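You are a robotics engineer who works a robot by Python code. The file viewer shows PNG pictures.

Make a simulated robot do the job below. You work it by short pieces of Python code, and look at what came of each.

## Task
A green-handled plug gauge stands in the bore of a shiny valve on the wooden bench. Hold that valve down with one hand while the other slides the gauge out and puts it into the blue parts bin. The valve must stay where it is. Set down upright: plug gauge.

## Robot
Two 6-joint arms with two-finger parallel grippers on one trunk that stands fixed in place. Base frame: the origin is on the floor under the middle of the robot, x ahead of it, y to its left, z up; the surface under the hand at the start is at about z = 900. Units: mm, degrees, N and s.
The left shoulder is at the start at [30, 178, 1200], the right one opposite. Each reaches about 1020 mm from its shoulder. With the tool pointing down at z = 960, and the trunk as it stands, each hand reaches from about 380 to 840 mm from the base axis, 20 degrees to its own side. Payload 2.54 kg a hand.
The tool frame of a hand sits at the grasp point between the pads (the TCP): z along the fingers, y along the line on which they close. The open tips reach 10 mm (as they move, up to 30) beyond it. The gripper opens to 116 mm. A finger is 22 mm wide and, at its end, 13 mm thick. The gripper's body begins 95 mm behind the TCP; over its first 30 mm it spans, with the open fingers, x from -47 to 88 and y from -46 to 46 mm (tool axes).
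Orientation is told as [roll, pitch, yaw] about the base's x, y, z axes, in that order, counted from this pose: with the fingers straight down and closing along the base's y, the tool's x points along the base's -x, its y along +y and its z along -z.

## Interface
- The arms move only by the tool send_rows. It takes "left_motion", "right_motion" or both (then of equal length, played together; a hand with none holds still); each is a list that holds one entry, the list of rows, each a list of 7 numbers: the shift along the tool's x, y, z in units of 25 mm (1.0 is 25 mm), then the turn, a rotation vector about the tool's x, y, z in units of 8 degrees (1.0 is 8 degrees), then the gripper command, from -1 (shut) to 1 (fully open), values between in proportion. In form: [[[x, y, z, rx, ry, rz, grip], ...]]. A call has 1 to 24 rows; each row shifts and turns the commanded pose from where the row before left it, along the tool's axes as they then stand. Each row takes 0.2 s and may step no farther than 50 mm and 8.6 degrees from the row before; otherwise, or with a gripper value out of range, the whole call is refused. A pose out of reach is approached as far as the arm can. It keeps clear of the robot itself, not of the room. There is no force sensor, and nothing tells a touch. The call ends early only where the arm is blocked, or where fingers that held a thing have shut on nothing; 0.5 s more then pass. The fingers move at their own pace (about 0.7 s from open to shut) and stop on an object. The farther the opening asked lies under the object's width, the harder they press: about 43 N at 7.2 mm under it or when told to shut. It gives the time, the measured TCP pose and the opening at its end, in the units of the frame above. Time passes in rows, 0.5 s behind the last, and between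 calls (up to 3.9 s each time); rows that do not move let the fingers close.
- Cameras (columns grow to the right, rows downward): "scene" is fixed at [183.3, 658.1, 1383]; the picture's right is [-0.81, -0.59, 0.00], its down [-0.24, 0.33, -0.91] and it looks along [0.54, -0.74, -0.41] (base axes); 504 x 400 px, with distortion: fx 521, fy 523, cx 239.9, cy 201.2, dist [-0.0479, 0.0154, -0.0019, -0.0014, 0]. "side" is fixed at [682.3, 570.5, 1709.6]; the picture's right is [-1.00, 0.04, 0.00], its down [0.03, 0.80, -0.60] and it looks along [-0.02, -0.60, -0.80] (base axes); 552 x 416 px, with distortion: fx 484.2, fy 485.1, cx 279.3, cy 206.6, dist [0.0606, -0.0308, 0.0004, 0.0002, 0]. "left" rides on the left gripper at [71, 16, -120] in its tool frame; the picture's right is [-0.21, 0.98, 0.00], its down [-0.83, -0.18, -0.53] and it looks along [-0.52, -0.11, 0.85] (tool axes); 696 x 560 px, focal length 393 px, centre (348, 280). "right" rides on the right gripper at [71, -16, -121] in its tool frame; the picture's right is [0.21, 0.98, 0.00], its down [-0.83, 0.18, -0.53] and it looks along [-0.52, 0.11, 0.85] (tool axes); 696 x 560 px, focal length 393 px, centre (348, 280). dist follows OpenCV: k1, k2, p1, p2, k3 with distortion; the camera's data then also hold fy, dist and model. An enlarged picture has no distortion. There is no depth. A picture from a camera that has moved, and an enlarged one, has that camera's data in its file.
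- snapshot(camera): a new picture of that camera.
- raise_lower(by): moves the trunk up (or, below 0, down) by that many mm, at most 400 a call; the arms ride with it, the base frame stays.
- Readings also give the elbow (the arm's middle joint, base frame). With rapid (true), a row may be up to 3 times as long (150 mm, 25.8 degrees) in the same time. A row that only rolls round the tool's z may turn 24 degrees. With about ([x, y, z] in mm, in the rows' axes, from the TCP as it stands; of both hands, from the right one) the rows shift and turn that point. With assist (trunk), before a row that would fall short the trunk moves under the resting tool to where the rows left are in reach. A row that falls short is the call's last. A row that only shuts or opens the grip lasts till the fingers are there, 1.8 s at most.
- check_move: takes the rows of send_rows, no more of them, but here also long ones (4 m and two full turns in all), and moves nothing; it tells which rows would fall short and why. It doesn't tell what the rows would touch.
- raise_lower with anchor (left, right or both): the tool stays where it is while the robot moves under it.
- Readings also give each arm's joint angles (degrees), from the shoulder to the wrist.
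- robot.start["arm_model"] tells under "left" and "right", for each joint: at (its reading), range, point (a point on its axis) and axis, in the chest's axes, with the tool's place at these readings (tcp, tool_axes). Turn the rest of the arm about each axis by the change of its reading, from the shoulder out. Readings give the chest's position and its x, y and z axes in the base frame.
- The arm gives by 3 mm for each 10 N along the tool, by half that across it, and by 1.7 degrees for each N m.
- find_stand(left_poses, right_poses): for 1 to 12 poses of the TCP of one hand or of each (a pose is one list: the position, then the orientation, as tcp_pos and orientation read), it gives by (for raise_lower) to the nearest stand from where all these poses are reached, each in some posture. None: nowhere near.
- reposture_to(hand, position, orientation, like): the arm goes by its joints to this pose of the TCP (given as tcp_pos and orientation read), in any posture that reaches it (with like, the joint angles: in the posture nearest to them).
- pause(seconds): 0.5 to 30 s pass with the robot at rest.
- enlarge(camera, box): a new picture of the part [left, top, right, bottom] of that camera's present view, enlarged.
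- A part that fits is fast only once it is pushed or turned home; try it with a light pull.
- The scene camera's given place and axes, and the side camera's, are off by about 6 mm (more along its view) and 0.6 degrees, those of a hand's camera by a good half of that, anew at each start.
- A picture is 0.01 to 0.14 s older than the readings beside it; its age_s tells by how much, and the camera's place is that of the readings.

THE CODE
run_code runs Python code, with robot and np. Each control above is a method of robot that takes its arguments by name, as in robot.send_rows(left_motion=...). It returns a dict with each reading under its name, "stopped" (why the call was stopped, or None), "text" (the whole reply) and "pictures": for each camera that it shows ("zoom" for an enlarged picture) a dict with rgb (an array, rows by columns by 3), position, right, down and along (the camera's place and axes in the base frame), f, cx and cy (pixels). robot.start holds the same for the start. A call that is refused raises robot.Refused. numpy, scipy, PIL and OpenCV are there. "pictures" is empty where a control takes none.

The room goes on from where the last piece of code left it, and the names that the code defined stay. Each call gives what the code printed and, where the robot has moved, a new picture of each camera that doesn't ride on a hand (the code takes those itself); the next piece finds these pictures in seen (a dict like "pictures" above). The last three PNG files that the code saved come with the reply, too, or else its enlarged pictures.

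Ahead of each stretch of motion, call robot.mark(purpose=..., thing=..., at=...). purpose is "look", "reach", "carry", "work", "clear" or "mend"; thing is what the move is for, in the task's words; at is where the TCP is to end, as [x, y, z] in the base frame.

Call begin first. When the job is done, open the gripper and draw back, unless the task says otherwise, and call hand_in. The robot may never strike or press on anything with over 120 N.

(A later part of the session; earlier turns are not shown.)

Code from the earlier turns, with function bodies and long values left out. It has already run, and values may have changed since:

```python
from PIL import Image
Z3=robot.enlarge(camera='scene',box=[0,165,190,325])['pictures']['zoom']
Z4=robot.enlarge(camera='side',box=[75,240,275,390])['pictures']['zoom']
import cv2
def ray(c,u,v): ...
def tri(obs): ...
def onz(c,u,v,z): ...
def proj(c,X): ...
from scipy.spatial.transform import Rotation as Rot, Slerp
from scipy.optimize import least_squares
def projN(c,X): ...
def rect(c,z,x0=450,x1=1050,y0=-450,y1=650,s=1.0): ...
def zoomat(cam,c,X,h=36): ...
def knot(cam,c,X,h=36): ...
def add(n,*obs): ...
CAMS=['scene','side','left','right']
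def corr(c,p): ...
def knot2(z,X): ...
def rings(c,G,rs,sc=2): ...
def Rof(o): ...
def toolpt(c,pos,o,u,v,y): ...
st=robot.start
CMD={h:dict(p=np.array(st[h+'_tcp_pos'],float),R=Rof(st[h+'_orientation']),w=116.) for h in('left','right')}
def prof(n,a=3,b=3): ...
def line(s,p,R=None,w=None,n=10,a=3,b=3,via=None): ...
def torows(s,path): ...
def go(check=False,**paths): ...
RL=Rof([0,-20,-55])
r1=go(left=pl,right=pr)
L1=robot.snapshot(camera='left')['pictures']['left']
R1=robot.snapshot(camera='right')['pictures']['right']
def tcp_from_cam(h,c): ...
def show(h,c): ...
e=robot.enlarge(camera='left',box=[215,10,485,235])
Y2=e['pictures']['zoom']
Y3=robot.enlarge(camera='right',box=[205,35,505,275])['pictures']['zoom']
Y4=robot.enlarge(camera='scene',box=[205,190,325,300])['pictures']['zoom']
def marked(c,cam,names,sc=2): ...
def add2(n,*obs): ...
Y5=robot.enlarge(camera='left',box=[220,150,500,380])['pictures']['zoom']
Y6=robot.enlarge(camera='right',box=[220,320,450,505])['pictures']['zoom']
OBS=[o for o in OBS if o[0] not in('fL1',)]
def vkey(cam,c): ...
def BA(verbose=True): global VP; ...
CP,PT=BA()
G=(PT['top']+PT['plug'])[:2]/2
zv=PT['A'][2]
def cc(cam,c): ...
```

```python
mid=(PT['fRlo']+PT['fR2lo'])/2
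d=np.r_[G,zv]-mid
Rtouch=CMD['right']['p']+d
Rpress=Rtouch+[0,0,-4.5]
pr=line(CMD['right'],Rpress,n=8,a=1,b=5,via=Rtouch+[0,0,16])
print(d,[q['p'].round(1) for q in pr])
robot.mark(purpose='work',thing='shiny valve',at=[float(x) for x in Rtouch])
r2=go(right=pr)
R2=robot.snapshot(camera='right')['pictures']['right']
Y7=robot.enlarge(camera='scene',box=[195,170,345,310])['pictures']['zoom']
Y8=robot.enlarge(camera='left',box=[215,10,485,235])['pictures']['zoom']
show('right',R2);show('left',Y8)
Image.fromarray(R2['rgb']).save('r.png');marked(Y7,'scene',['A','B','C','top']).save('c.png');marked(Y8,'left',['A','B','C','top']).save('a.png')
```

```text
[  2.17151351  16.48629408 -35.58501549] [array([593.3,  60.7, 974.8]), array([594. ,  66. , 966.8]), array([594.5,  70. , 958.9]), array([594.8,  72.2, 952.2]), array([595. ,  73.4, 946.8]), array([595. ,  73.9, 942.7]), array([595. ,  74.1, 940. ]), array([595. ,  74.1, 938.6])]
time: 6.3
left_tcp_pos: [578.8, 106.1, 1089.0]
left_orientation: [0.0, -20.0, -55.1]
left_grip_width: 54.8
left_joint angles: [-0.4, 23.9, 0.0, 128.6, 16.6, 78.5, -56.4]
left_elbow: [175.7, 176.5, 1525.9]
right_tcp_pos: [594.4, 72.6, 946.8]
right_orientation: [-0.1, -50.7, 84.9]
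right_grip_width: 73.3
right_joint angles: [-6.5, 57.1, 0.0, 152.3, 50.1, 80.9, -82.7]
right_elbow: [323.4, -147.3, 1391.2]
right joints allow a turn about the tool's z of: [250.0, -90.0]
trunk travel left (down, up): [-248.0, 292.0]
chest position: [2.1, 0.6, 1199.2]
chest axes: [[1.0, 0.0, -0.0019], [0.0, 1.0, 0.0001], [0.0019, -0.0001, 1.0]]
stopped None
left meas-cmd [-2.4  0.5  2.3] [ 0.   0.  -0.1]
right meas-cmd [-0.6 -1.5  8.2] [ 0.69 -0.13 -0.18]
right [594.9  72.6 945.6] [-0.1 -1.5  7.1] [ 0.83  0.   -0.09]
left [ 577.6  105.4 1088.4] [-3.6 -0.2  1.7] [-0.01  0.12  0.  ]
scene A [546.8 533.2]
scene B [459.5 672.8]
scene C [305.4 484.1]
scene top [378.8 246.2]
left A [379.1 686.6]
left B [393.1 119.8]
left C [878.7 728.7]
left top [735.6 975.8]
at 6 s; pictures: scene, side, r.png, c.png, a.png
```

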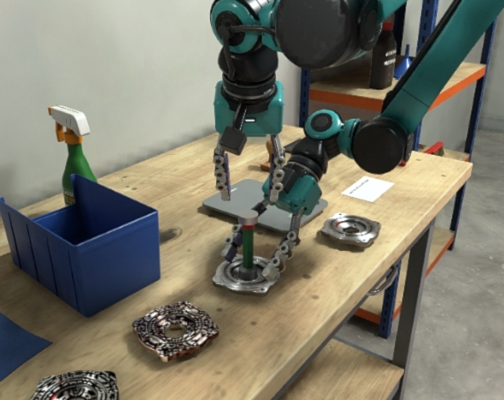

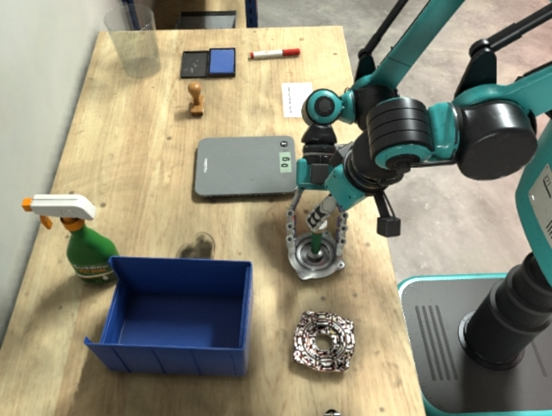

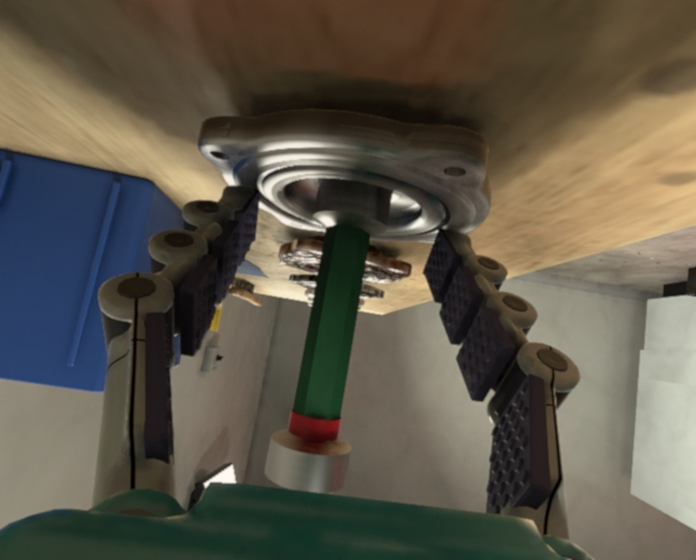

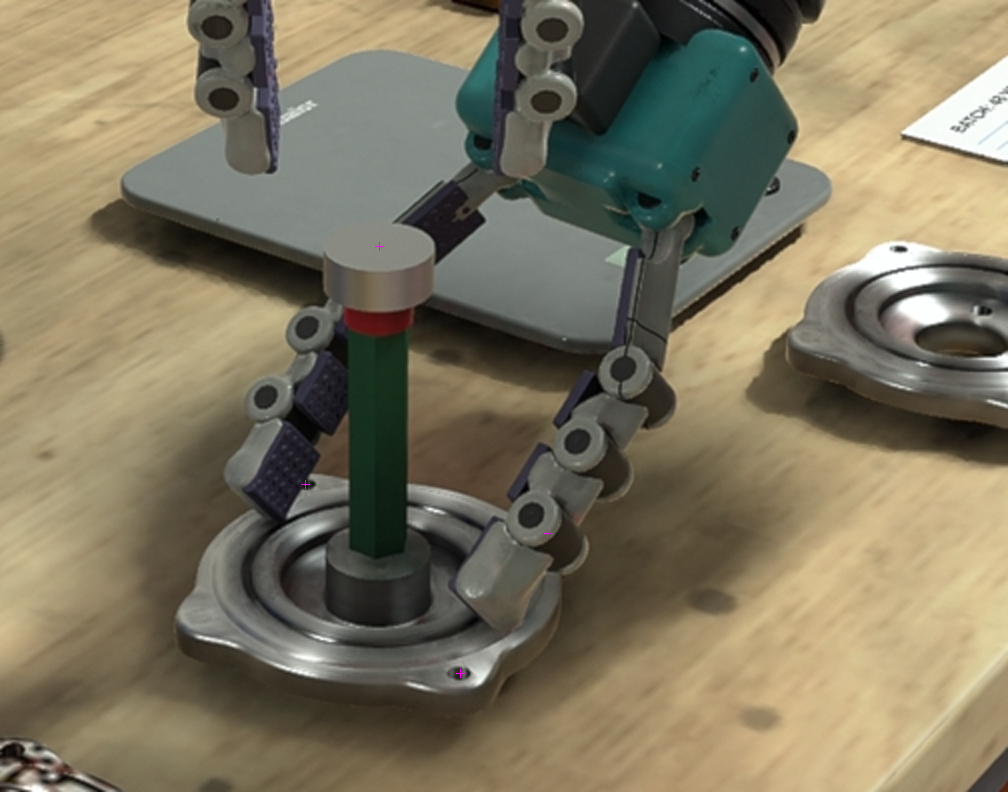

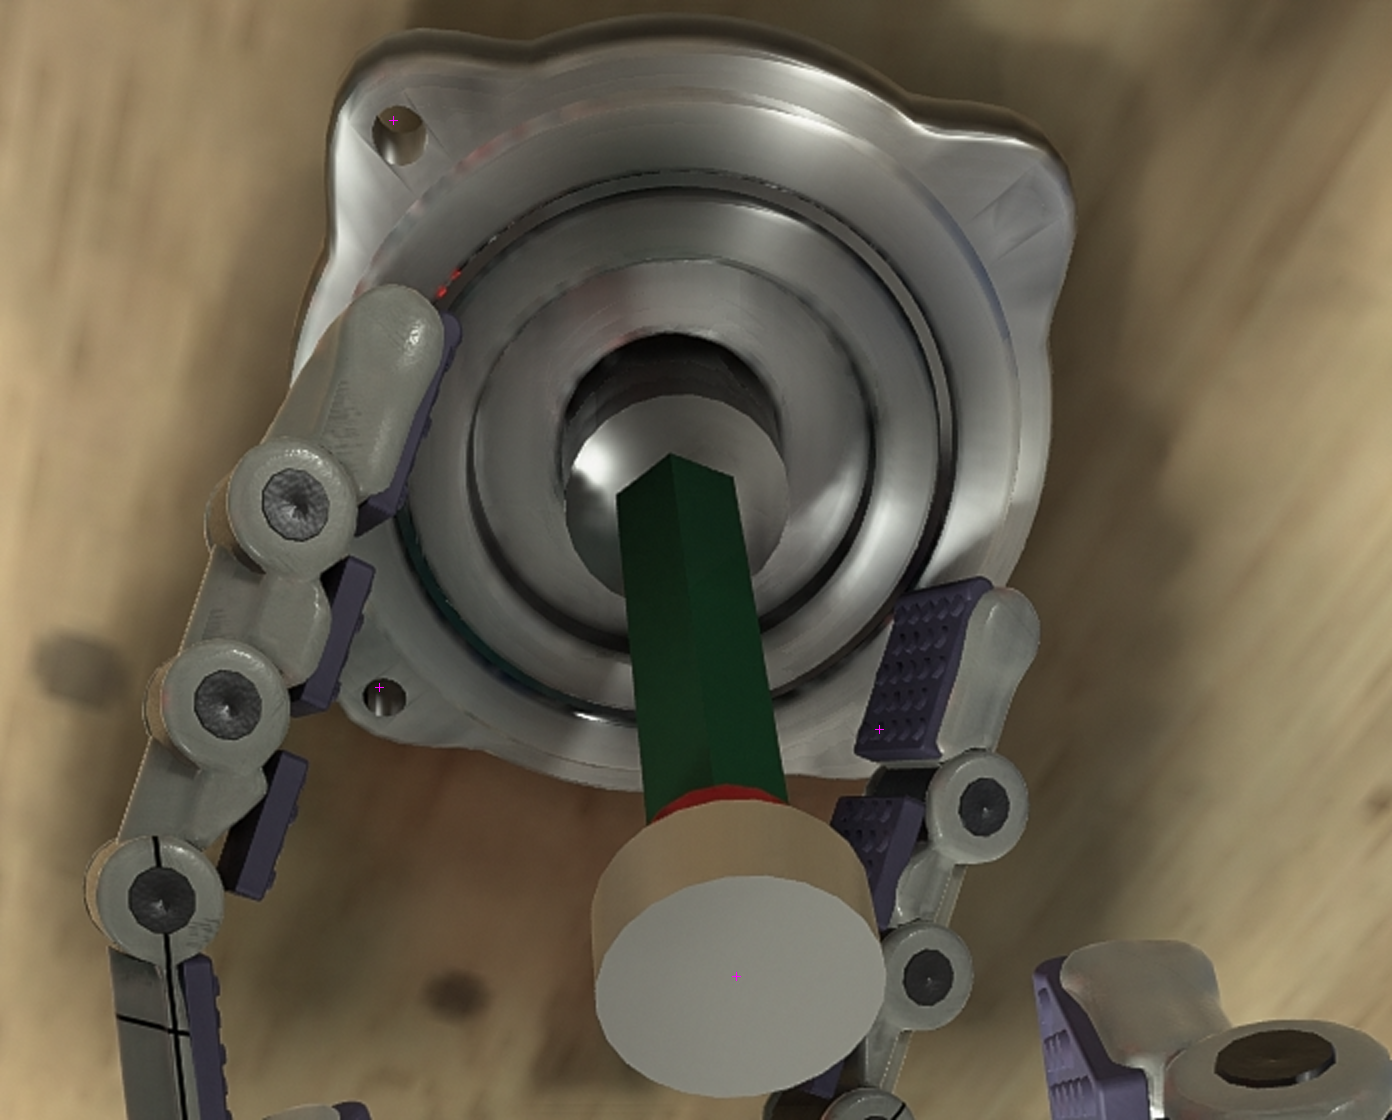

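```python
Lg=CMD['left']['p']+RL@np.array([-2.0,2.1,58.1])
pl=line(CMD['left'],Lg,n=7,a=1,b=3)
pl+=[dict(pl[-1],w=0.)]
robot.mark(purpose='reach',thing='plug gauge',at=[float(x) for x in Lg])
r3=go(left=pl)
L3=robot.snapshot(camera='left')['pictures']['left']
R3=robot.snapshot(camera='right')['pictures']['right']
Y9=robot.enlarge(camera='scene',box=[195,170,345,310])['pictures']['zoom']
show('right',R3);show('left',L3)
Image.fromarray(R3['rgb']).save('r.png');marked(Y9,'scene',['A','B','C','top']).save('c.png');marked(L3,'left',['A','B','C','top']).save('a.png')
```

```text
time: 9.2
left_tcp_pos: [594.5, 89.9, 1033.9]
left_orientation: [0.0, -20.0, -55.1]
left_grip_width: 29.5
left_joint angles: [-2.2, 31.7, 0.0, 135.7, 16.2, 78.1, -54.7]
left_elbow: [217.7, 169.1, 1500.4]
right_tcp_pos: [594.3, 72.6, 946.8]
right_orientation: [-0.1, -50.9, 85.0]
right_grip_width: 73.6
right_joint angles: [-6.4, 57.2, 0.0, 152.3, 50.3, 80.9, -82.7]
right_elbow: [324.9, -145.6, 1392.6]
left joints allow a turn about the tool's z of: [110.0, -220.0]
trunk travel left (down, up): [-248.0, 292.0]
chest position: [1.8, 0.6, 1199.0]
chest axes: [[1.0, 0.0, -0.0016], [0.0, 1.0, 0.0001], [0.0016, -0.0001, 1.0]]
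stopped None
left meas-cmd [-0.9  0.9  1.2] [ 0.   0.  -0.1]
right meas-cmd [-0.7 -1.5  8.2] [ 0.89 -0.14 -0.08]
right [596.1  71.9 947. ] [ 1.  -2.2  8.4] [ 1.03 -0.21 -0.2 ]
left [ 591.9   88.4 1036.2] [-3.5 -0.5  3.5] [-0.01  0.15 -0.01]
scene A [546.8 533.2]
scene B [459.5 672.8]
scene C [305.4 484.1]
scene top [378.8 246.2]
left A [538.4 334.2]
left B [534.4  56.9]
left C [780.  352.6]
left top [708.  509.9]
at 9 s; pictures: scene, side, r.png, c.png, a.png
```

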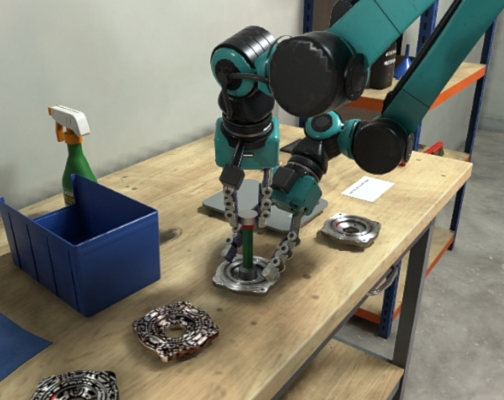

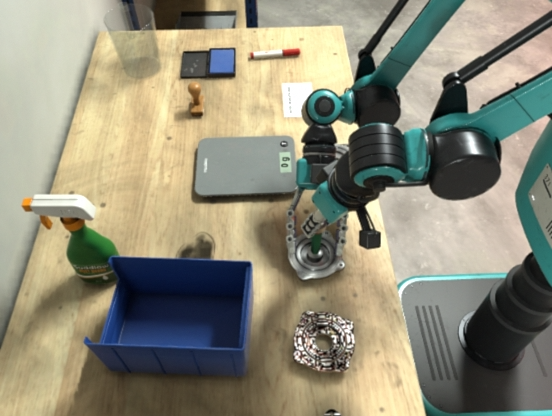

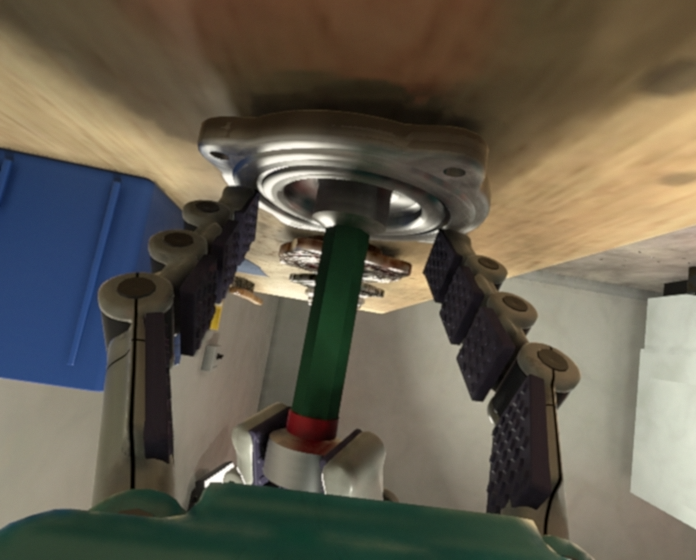

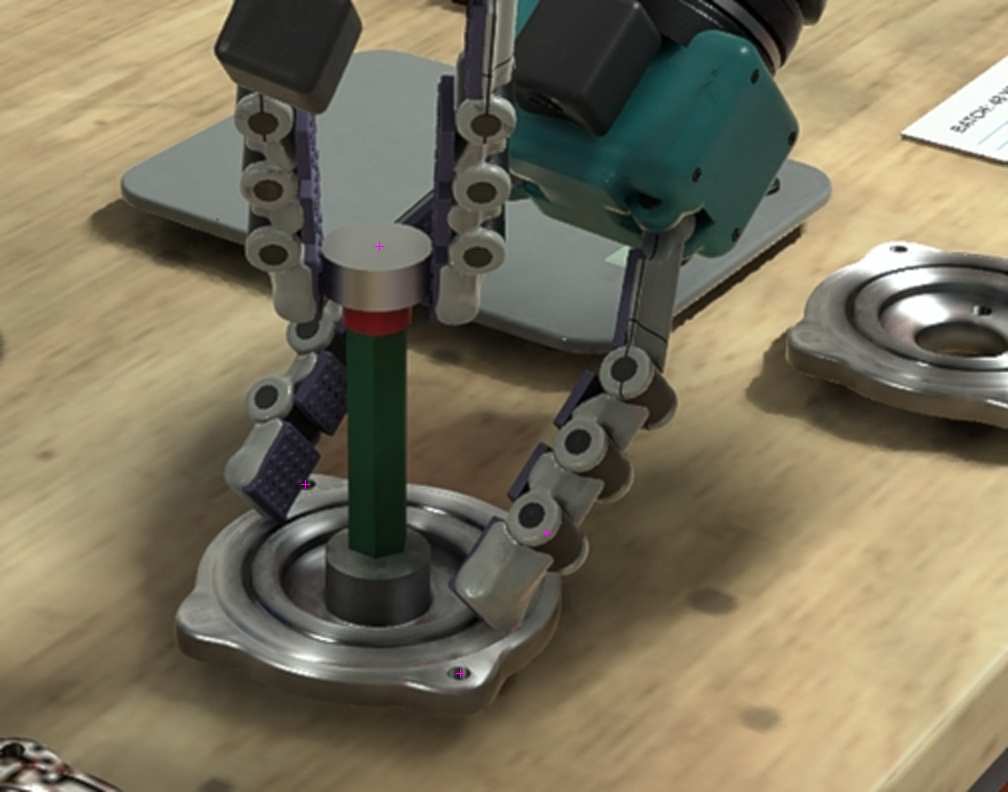

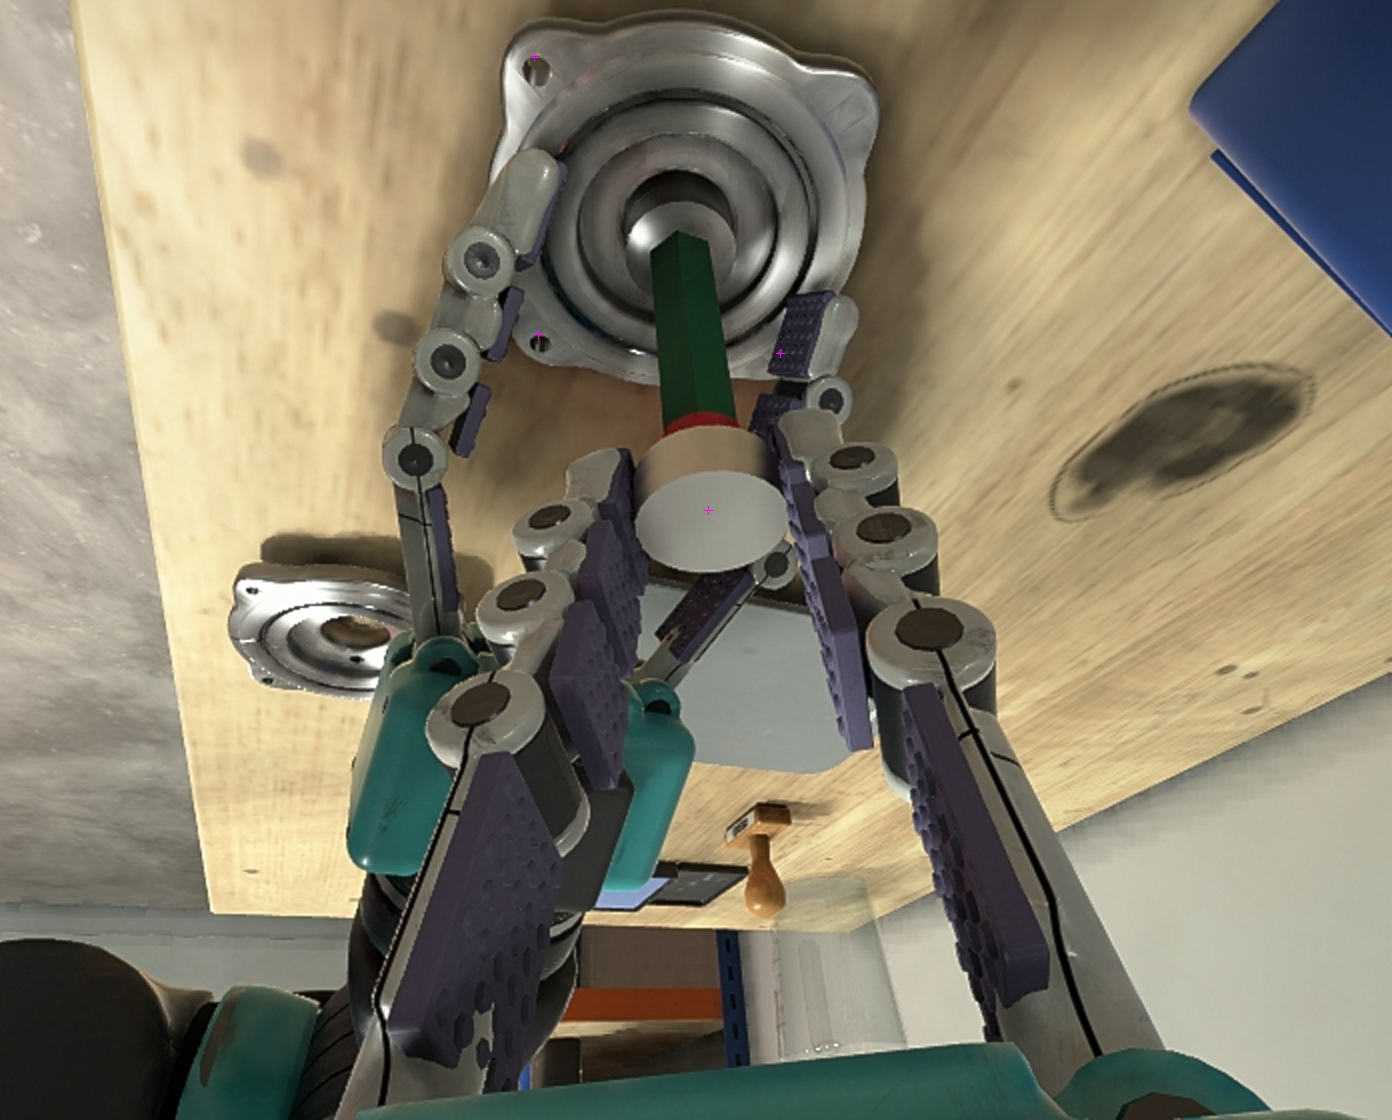

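```python
pl=[dict(CMD['left'],p=Lg+[0,0,h]) for h in (1.5,4,7,10.5,14,18,23,30,38,45,48)]
robot.mark(purpose='work',thing='plug gauge',at=[float(x) for x in pl[-1]['p']])
r4=go(left=pl)
L4=robot.snapshot(camera='left')['pictures']['left']
R4=robot.snapshot(camera='right')['pictures']['right']
Y10=robot.enlarge(camera='scene',box=[195,160,325,300])['pictures']['zoom']
show('right',R4);show('left',L4)
Image.fromarray(R4['rgb']).save('r.png');marked(Y10,'scene',['A','B','C']).save('c.png');marked(L4,'left',['A','B','C']).save('a.png')
```

```text
time: 11.9
left_tcp_pos: [595.3, 89.9, 1082.4]
left_orientation: [0.0, -20.0, -55.1]
left_grip_width: 29.5
left_joint angles: [-2.1, 26.7, 0.0, 128.2, 16.2, 78.0, -54.7]
left_elbow: [188.2, 172.4, 1514.2]
right_tcp_pos: [594.9, 73.0, 946.2]
right_orientation: [-0.1, -51.0, 84.8]
right_grip_width: 73.6
right_joint angles: [-6.4, 57.2, 0.0, 152.5, 50.4, 80.7, -82.7]
right_elbow: [324.9, -145.6, 1392.6]
left joints allow a turn about the tool's z of: [110.0, -220.0]
trunk travel left (down, up): [-248.0, 292.0]
chest position: [2.5, 0.9, 1199.0]
chest axes: [[1.0, 0.0, -0.0023], [0.0, 1.0, -0.0002], [0.0023, 0.0002, 1.0]]
stopped None
left meas-cmd [-0.1  0.9  1.7] [ 0.   0.  -0.1]
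right meas-cmd [-0.1 -1.1  7.6] [ 0.99 -0.15 -0.28]
right [593.9  72.2 946.3] [-1.1 -1.9  7.7] [ 1.12 -0.22 -0.35]
left [ 595.4   89.2 1081.1] [0.  0.2 0.4] [ 0.04  0.21 -0.08]
scene A [604.1 590. ]
scene B [516.8 729.7]
scene C [362.6 540.9]
left A [535.2 253. ]
left B [530.4 -11. ]
left C [753.4 272.9]
at 12 s; pictures: scene, side, r.png, c.png, a.png
```

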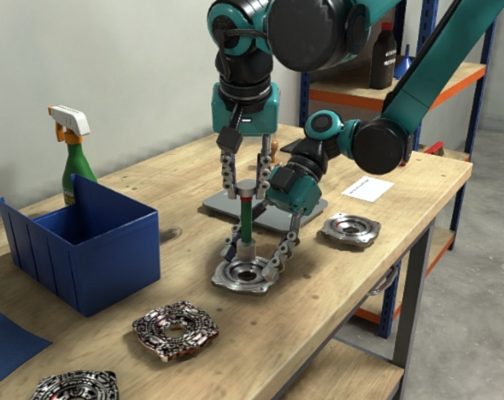

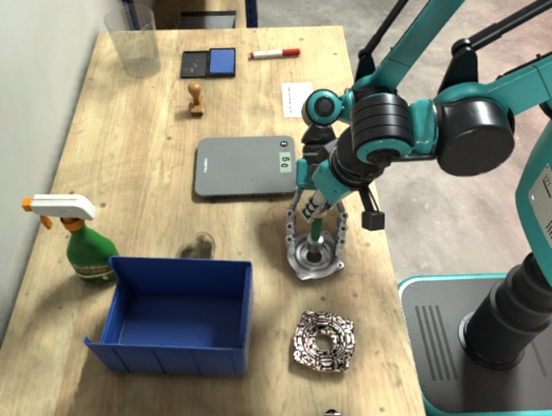

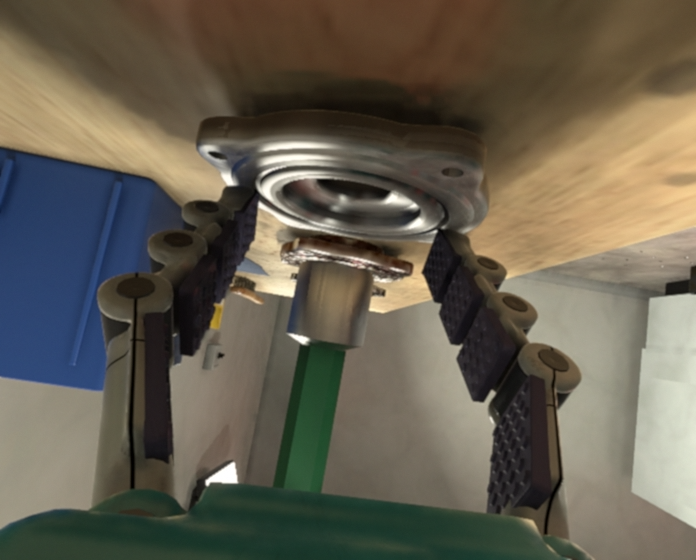

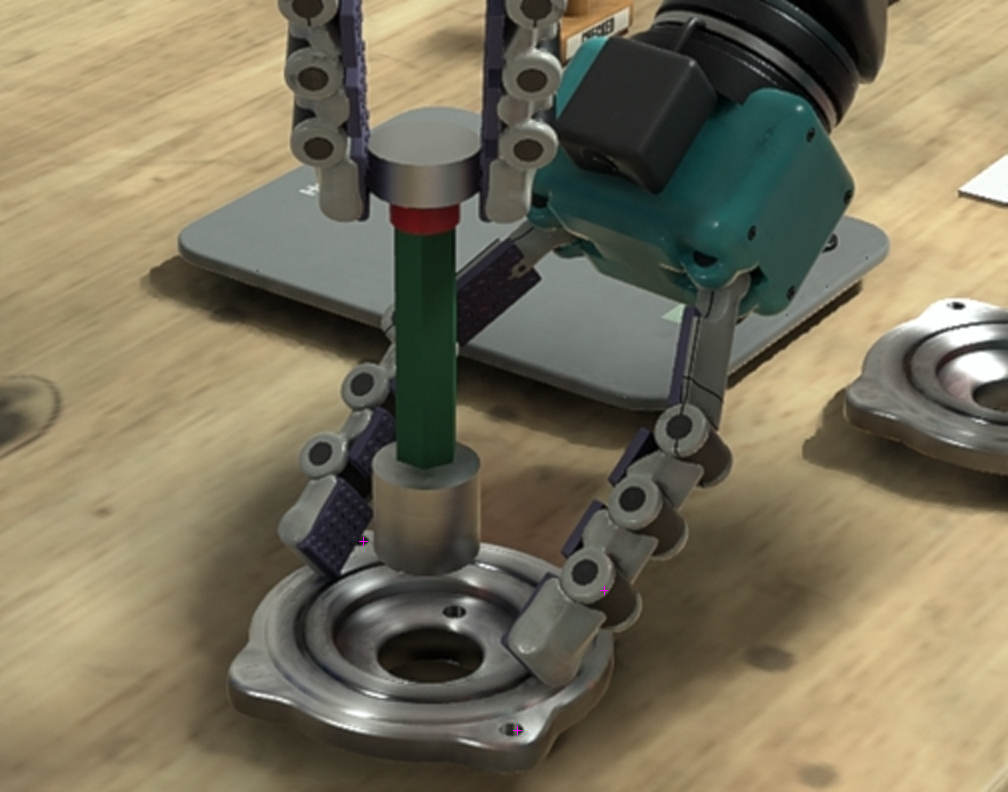

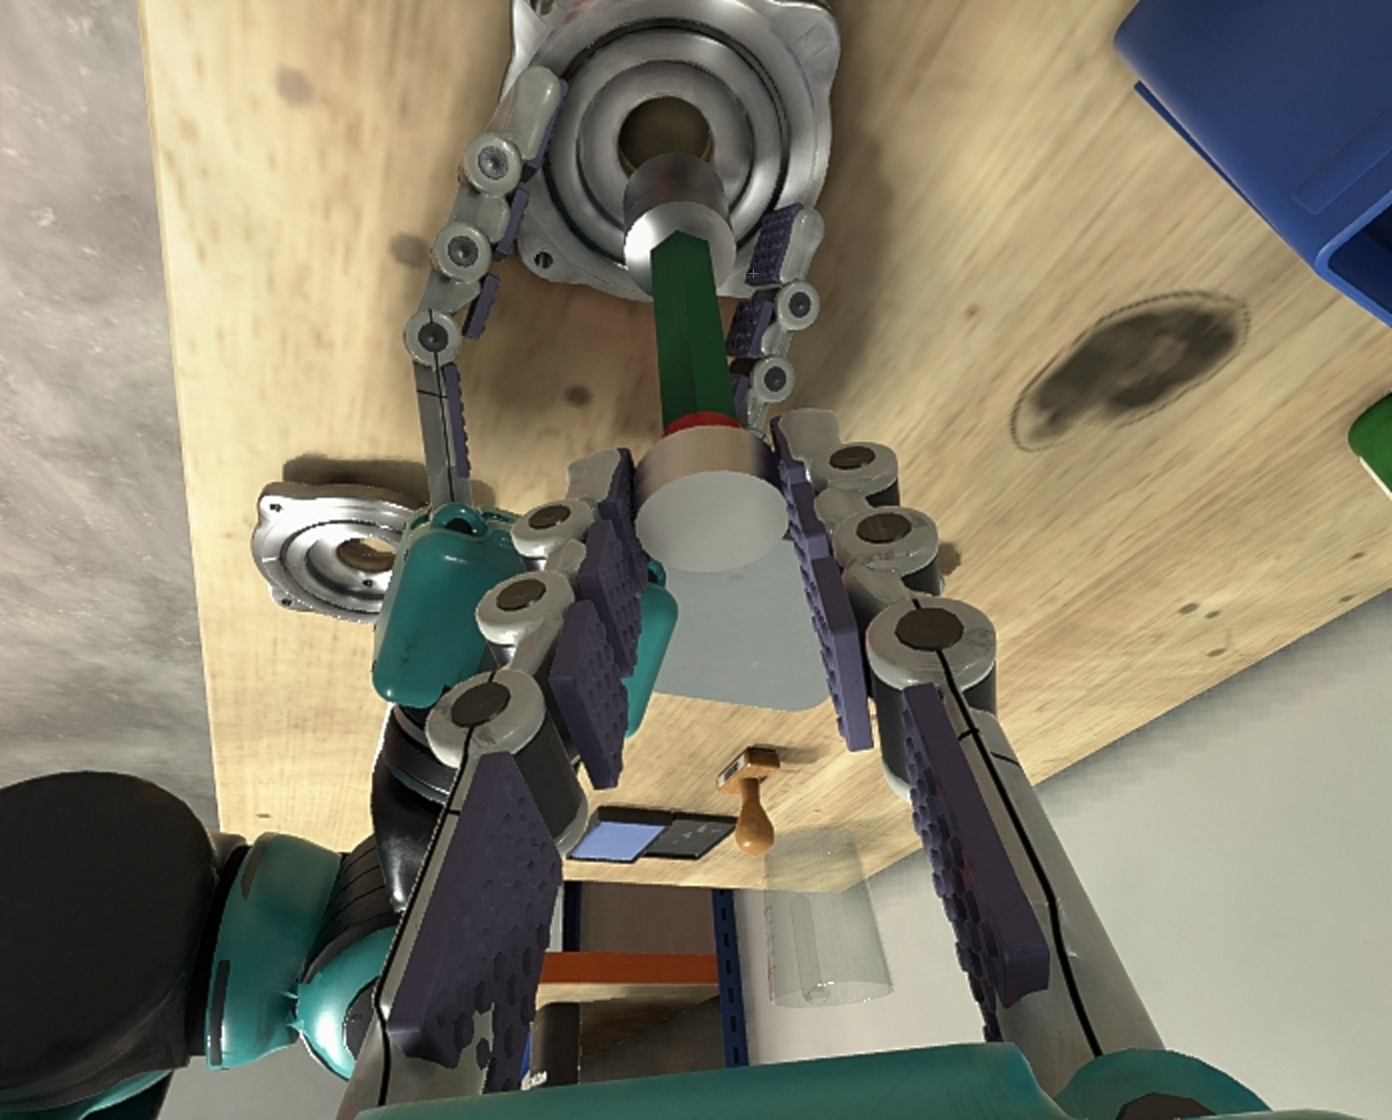

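```python
G4=G+[0.8,0.3];z4=PT['top'][2]+48
rs=[(15,z4),(15,z4-12),(15,z4-96),(15,z4-122)]
Y11=robot.enlarge(camera='right',box=[250,220,430,380])['pictures']['zoom']
Image.fromarray(rings(cc('scene',Y10),G4,rs)).save('c.png')
Y12=robot.enlarge(camera='side',box=[85,250,260,380])['pictures']['zoom']
Image.fromarray((255*(cv2.resize(Y12['rgb'],None,fx=2,fy=2,interpolation=cv2.INTER_CUBIC)/255)**0.55).astype(np.uint8)).save('a.png')
Image.fromarray(rings(cc('right',Y11),G4,rs,1)).save('b.png')
c4=cc('side',Z4);c3=cc('scene',Z3)
for z in (901,904,908): print(z,onz(c4,152,148,z),onz(c4,462,162,z))
print('feet',onz(c3,235,375,901),onz(c3,415,279,901),onz(c3,52,243,901),onz(c4,471,377,901),onz(c4,103,362,901))
```

```text
901 [940.7 141.3 901. ] [734.8 160.9 901. ]
904 [939.8 142.8 904. ] [734.6 162.4 904. ]
908 [938.5 145.  908. ] [734.4 164.4 908. ]
feet [732.  299.7 901. ] [718.3 162.4 901. ] [955.7 280.9 901. ] [729.4 302.5 901. ] [950.4 283.4 901. ]
at 12 s; pictures: c.png, a.png, b.png
```

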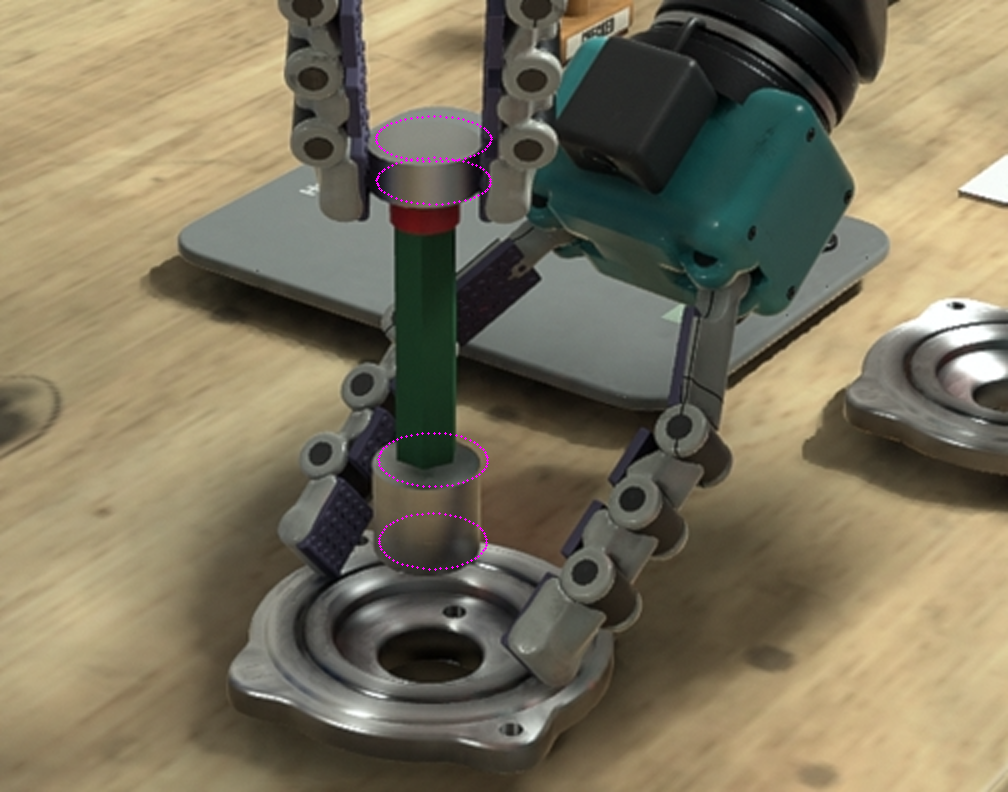

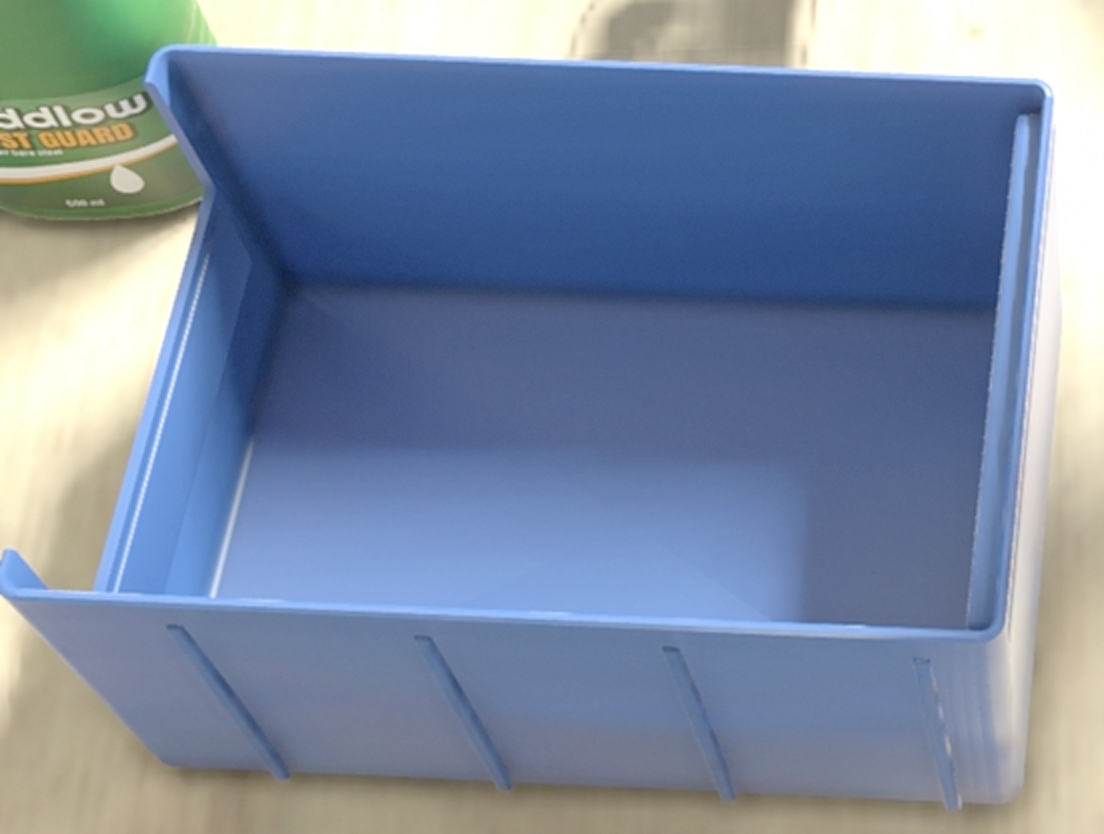

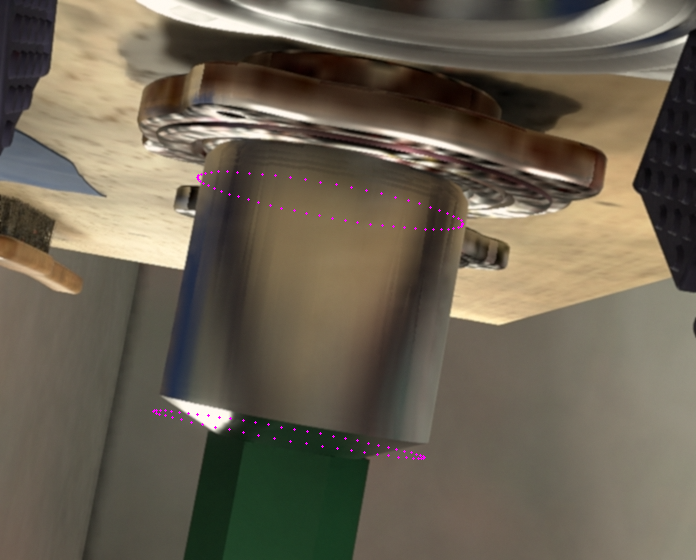

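```python
B0=np.array([597.5,86.0,949.]);boff=RL.T@(B0-CMD['left']['p'])
B3=np.array([808,225,903.])
ctrl=[B0,np.r_[B0[:2],1105],np.r_[B3[:2],1145],B3]
t=np.linspace(0,1,2000)[:,None]
C=(1-t)**3*ctrl[0]+3*(1-t)**2*t*ctrl[1]+3*(1-t)*t*t*ctrl[2]+t**3*ctrl[3]
s=np.r_[0,np.cumsum(np.linalg.norm(np.diff(C,axis=0),axis=1))]
v=np.array([.3,.6,.85]+[1]*14+[.9,.75,.55,.38,.24,.14,.07]);ss=np.cumsum(v)/v.sum()*s[-1]
pl=[]
for q in ss:
    b=np.array([np.interp(q,s,C[:,i]) for i in range(3)]);f=(b[0]-B0[0])/(B3[0]-B0[0])
    R=Rof([0,-20,-55+35*f]);pl.append(dict(p=b-R@boff,R=R,w=0.));print(b.round(1))
rim=np.vstack([np.linspace(PT[a],PT[b],200) for a,b in(('r1','r2'),('r1','r3'),('r2','r4'))])
dh=np.maximum(np.linalg.norm(C[:,None,:2]-rim[None,:,:2],axis=2)-15,0);dz=np.maximum(C[:,None,2]-rim[None,:,2],0)
print('rim clearance',np.hypot(dh,dz).min())
_=go(True,left=pl)
```

```text
[597.6  86.1 956. ]
[598.8  86.9 969.9]
[602.6  89.3 989.2]
[ 610.2   94.4 1010.6]
[ 621.1  101.6 1029.9]
[ 634.8  110.6 1046.3]
[ 650.9  121.2 1059.4]
[ 668.7  133.  1068.8]
[ 687.6  145.5 1074.1]
[ 707.   158.3 1075.1]
[ 726.2  171.  1071.5]
[ 744.3  183.  1063.4]
[ 760.7  193.8 1050.9]
[ 774.7  203.  1034.8]
[ 786.   210.5 1015.8]
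[794.7 216.2 995. ]
[800.9 220.3 972.9]
[804.7 222.8 952.4]
[806.7 224.1 935.1]
[807.5 224.7 922.3]
[807.9 224.9 913.5]
[808.  225.  907.9]
[808.  225.  904.6]
[808. 225. 903.]
rim clearance 31.205633130100896
left_motion 24 max step 23.27702747090752 3.22625551792923
every row is in reach
at 12 s; pictures: scene, side
```

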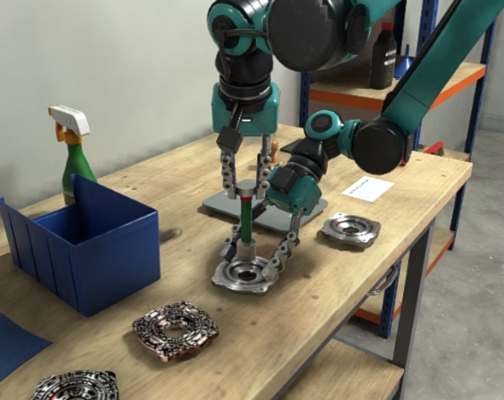

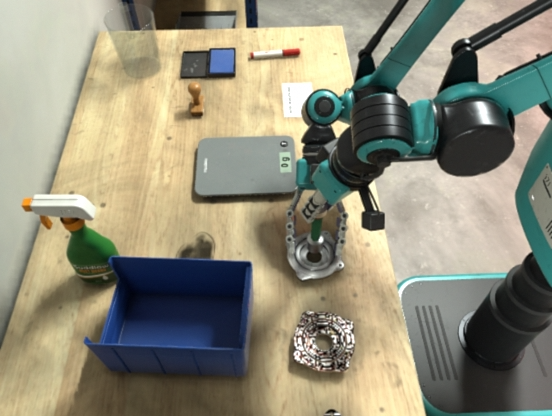

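```python
robot.mark(purpose='carry',thing='plug gauge',at=[float(x) for x in pl[-1]['p']])
r5=go(left=pl)
L5=robot.snapshot(camera='left')['pictures']['left']
Y13=robot.enlarge(camera='scene',box=[20,150,150,270])['pictures']['zoom']
Y14=robot.enlarge(camera='side',box=[135,265,245,360])['pictures']['zoom']
show('left',L5)
rs=[(15,903+124),(15,903+112),(15,903+28),(15,905)]
Image.fromarray(rings(cc('scene',Y13),B3[:2],rs[:2])).save('c.png');Image.fromarray(rings(cc('side',Y14),B3[:2],rs)).save('b.png');marked(L5,'left',['r3','r4']).save('a.png')
```

```text
time: 16.8
left_tcp_pos: [804.3, 229.4, 1039.6]
left_orientation: [0.0, -20.3, -20.1]
left_grip_width: 29.5
left_joint angles: [6.5, 56.4, 0.0, 112.3, 9.4, 71.8, -28.1]
left_elbow: [324.0, 210.0, 1398.9]
right_tcp_pos: [594.8, 73.0, 946.3]
right_orientation: [-0.2, -50.9, 84.8]
right_grip_width: 73.6
right_joint angles: [-6.4, 57.1, 0.0, 152.5, 50.4, 80.7, -82.7]
right_elbow: [323.9, -145.6, 1393.7]
left joints allow a turn about the tool's z of: [140.0, -200.0]
trunk travel left (down, up): [-248.0, 292.0]
chest position: [2.8, 0.8, 1198.7]
chest axes: [[1.0, 0.0, -0.0026], [0.0, 1.0, -0.0004], [0.0026, 0.0004, 1.0]]
stopped None
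left meas-cmd [-0.3  3.2  4.9] [-0.1  -0.28 -0.1 ]
right meas-cmd [-0.2 -1.1  7.7] [ 0.89 -0.21 -0.35]
left [ 803.8  227.1 1040.2] [-0.7  0.9  5.4] [-0.16 -0.22  0.02]
left r3 [694.5 800.4]
left r4 [1122.7  688.8]
at 17 s; pictures: scene, side, c.png, b.png, a.png
```

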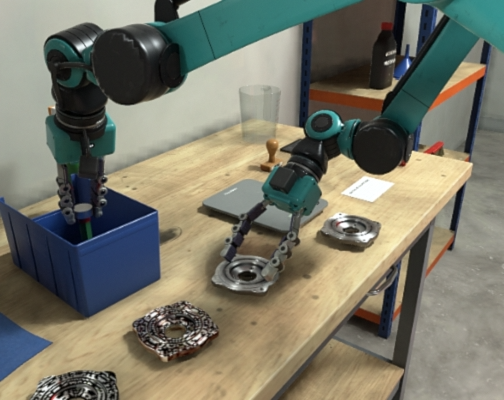

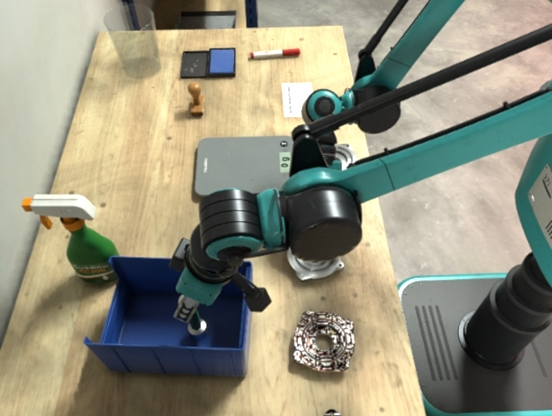

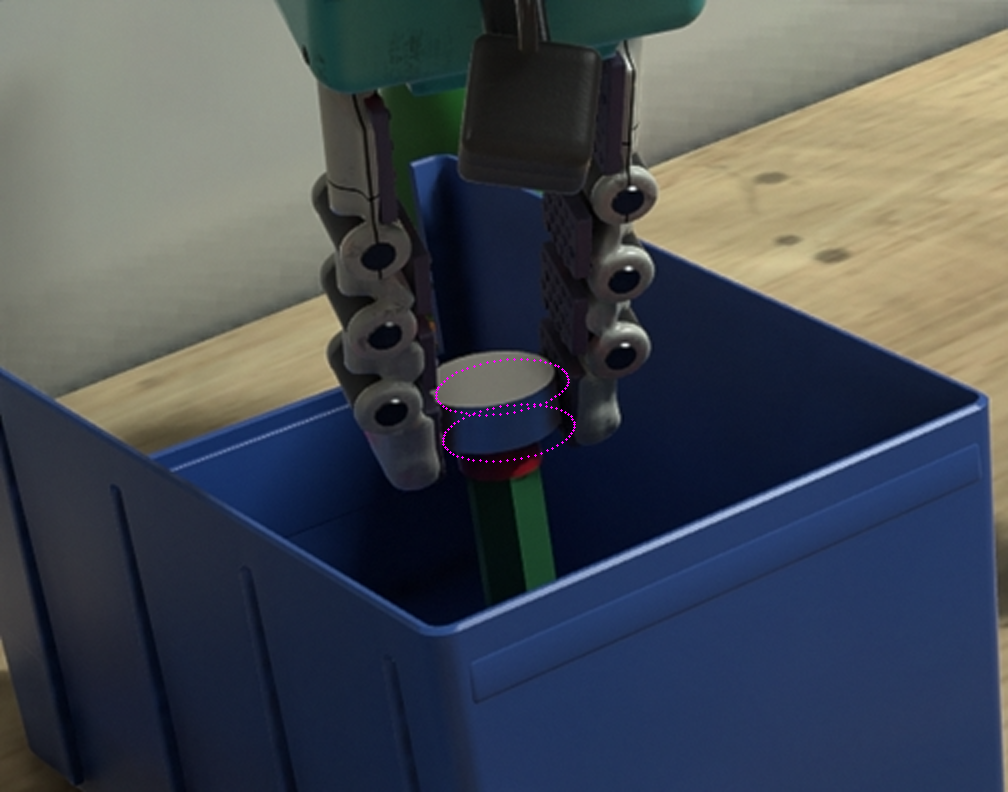

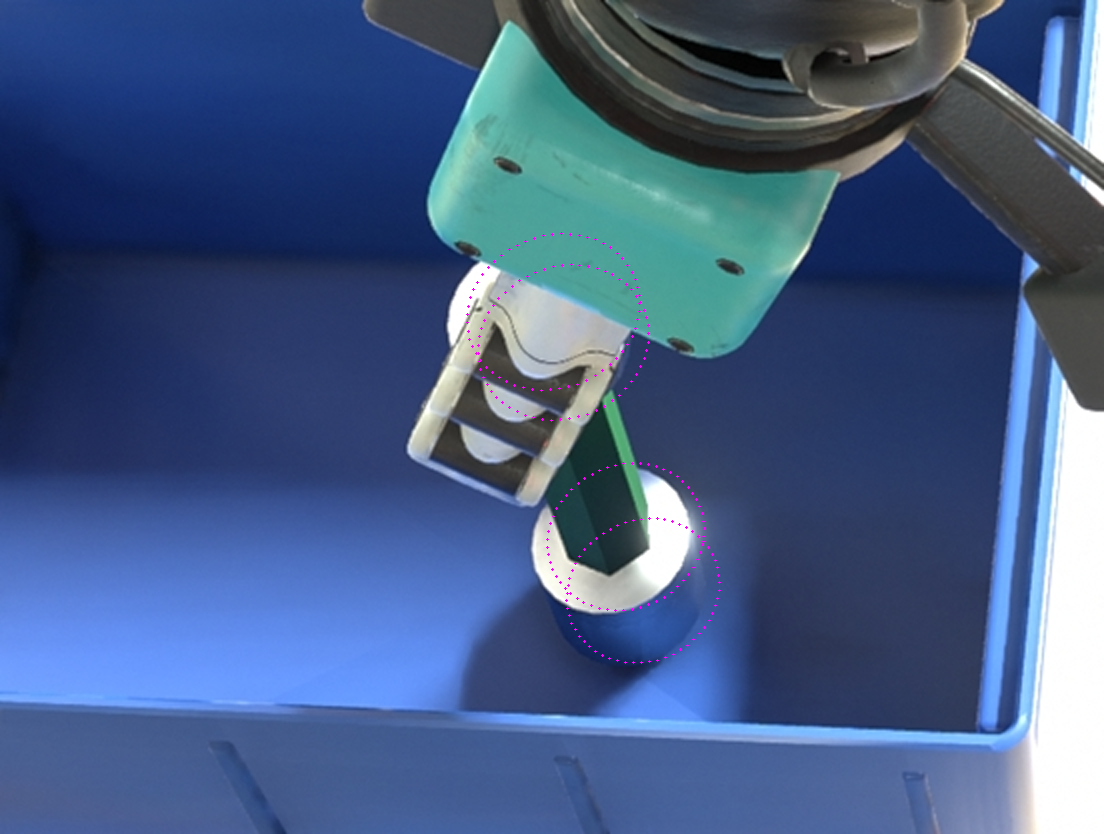

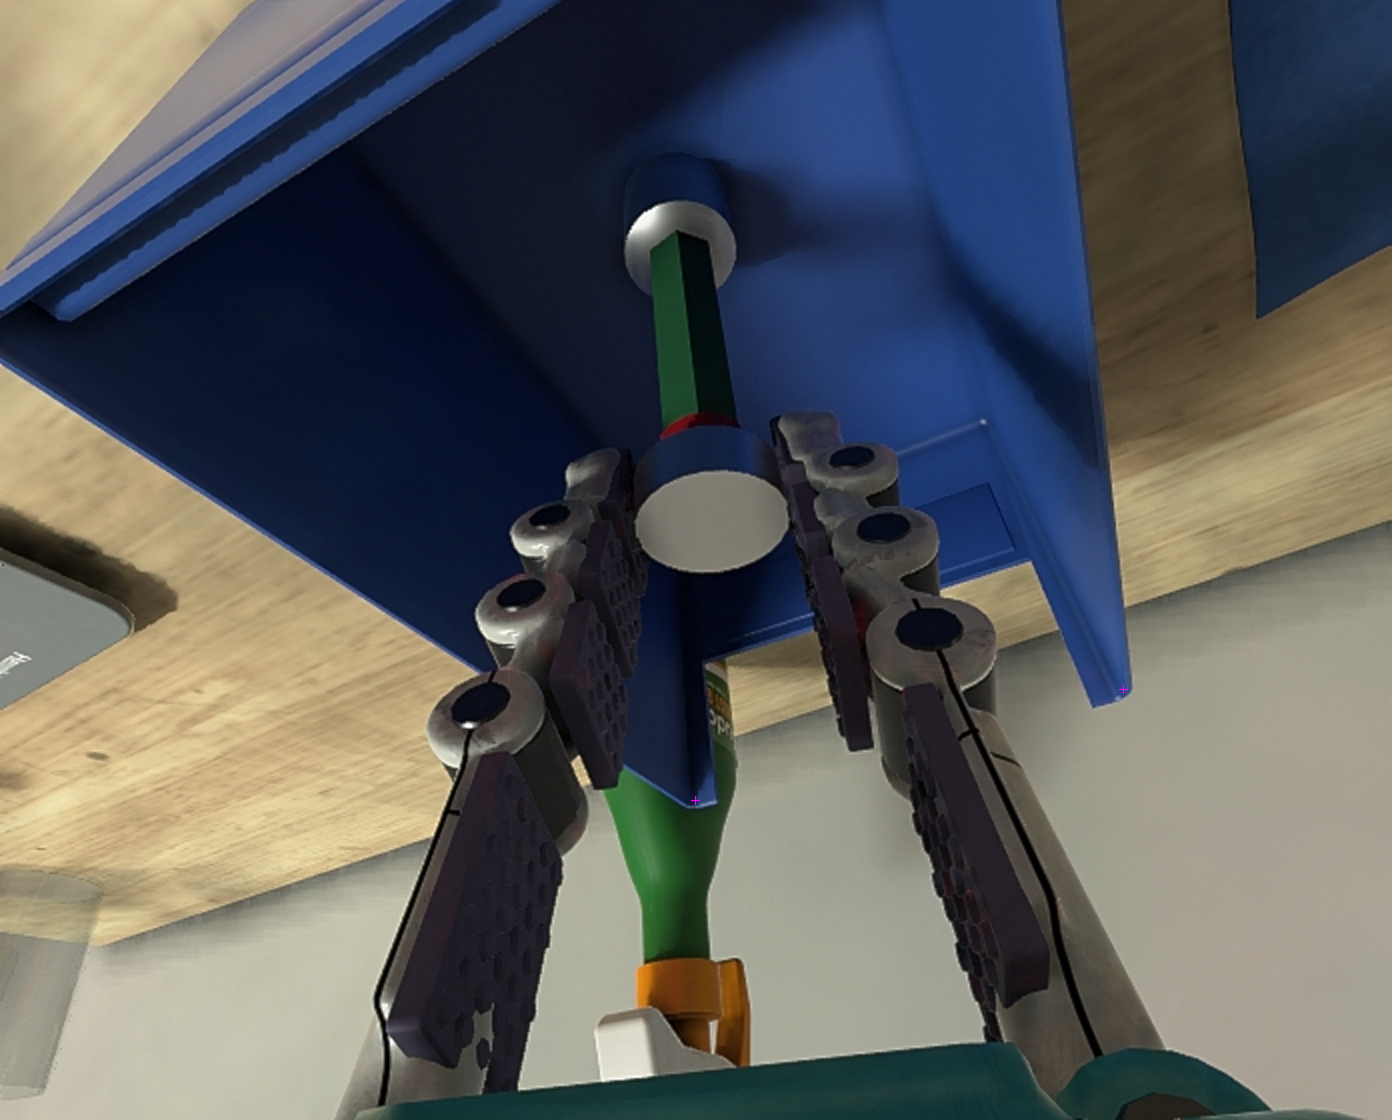

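```python
a=dict(CMD['left'],p=CMD['left']['p']+[0,0,2.0]);b=dict(a,w=58.)
Lend=b['p']+np.array([-60,15,125.])
up=line(b,Lend,n=9,a=3,b=3,via=b['p']+np.array([-10,3,75.]))
for q in up: q['w']=58+58*float(np.clip((q['p'][2]-b['p'][2]-40)/70,0,1))
pl=[a,b]+up
Rend=CMD['right']['p']+np.array([-25,-85,135.])
ur=line(CMD['right'],Rend,n=9,a=4,b=3,via=CMD['right']['p']+np.array([0,0,60.]))
for q in ur: q['w']=72+44*float(np.clip((q['p'][2]-CMD['right']['p'][2]-35)/70,0,1))
pr=[CMD['right']]*2+ur
robot.mark(purpose='clear',thing='plug gauge',at=[float(x) for x in Lend])
r6=go(left=pl,right=pr)
L6=robot.snapshot(camera='left')['pictures']['left']
Y15=robot.enlarge(camera='scene',box=[195,200,305,310])['pictures']['zoom']
Y16=robot.enlarge(camera='side',box=[75,240,275,390])['pictures']['zoom']
marked(Y15,'scene',['A','B','C']).save('c.png')
Image.fromarray(rings(cc('side',Y16),[811,226],[(15,1029),(15,933)])).save('b.png');marked(L6,'left',['r1','r2','r3','r4']).save('a.png')
```

```text
time: 20.8
left_tcp_pos: [744.8, 243.5, 1164.3]
left_orientation: [0.1, -19.9, -20.1]
left_grip_width: 115.8
left_joint angles: [8.4, 38.7, 0.0, 103.9, 9.7, 72.4, -30.0]
left_elbow: [249.6, 213.9, 1475.0]
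right_tcp_pos: [568.1, -11.8, 1073.8]
right_orientation: [-0.4, -50.1, 85.2]
right_grip_width: 115.9
right_joint angles: [2.3, 36.2, 0.0, 140.1, 50.1, 87.7, -88.7]
right_elbow: [237.4, -187.3, 1487.4]
left joints allow a turn about the tool's z of: [140.0, -200.0]
right joints allow a turn about the tool's z of: [260.0, -80.0]
trunk travel left (down, up): [-248.0, 292.0]
chest position: [4.6, 0.1, 1199.0]
chest axes: [[1.0, 0.0, -0.0035], [0.0, 1.0, -0.0003], [0.0035, 0.0003, 1.0]]
stopped None
left meas-cmd [0.2 2.3 2.6] [ 0.12  0.06 -0.07]
right meas-cmd [-1.9 -0.9  0.2] [ 0.08 -0.26 -0.11]
scene A [703.4 464. ]
scene B [592.3 641.7]
scene C [396.  401.4]
left r1 [379.5 236.4]
left r2 [837.5 -41.3]
left r3 [713.2 605.7]
left r4 [996. 509.]
at 21 s; pictures: scene, side, c.png, b.png, a.png
```

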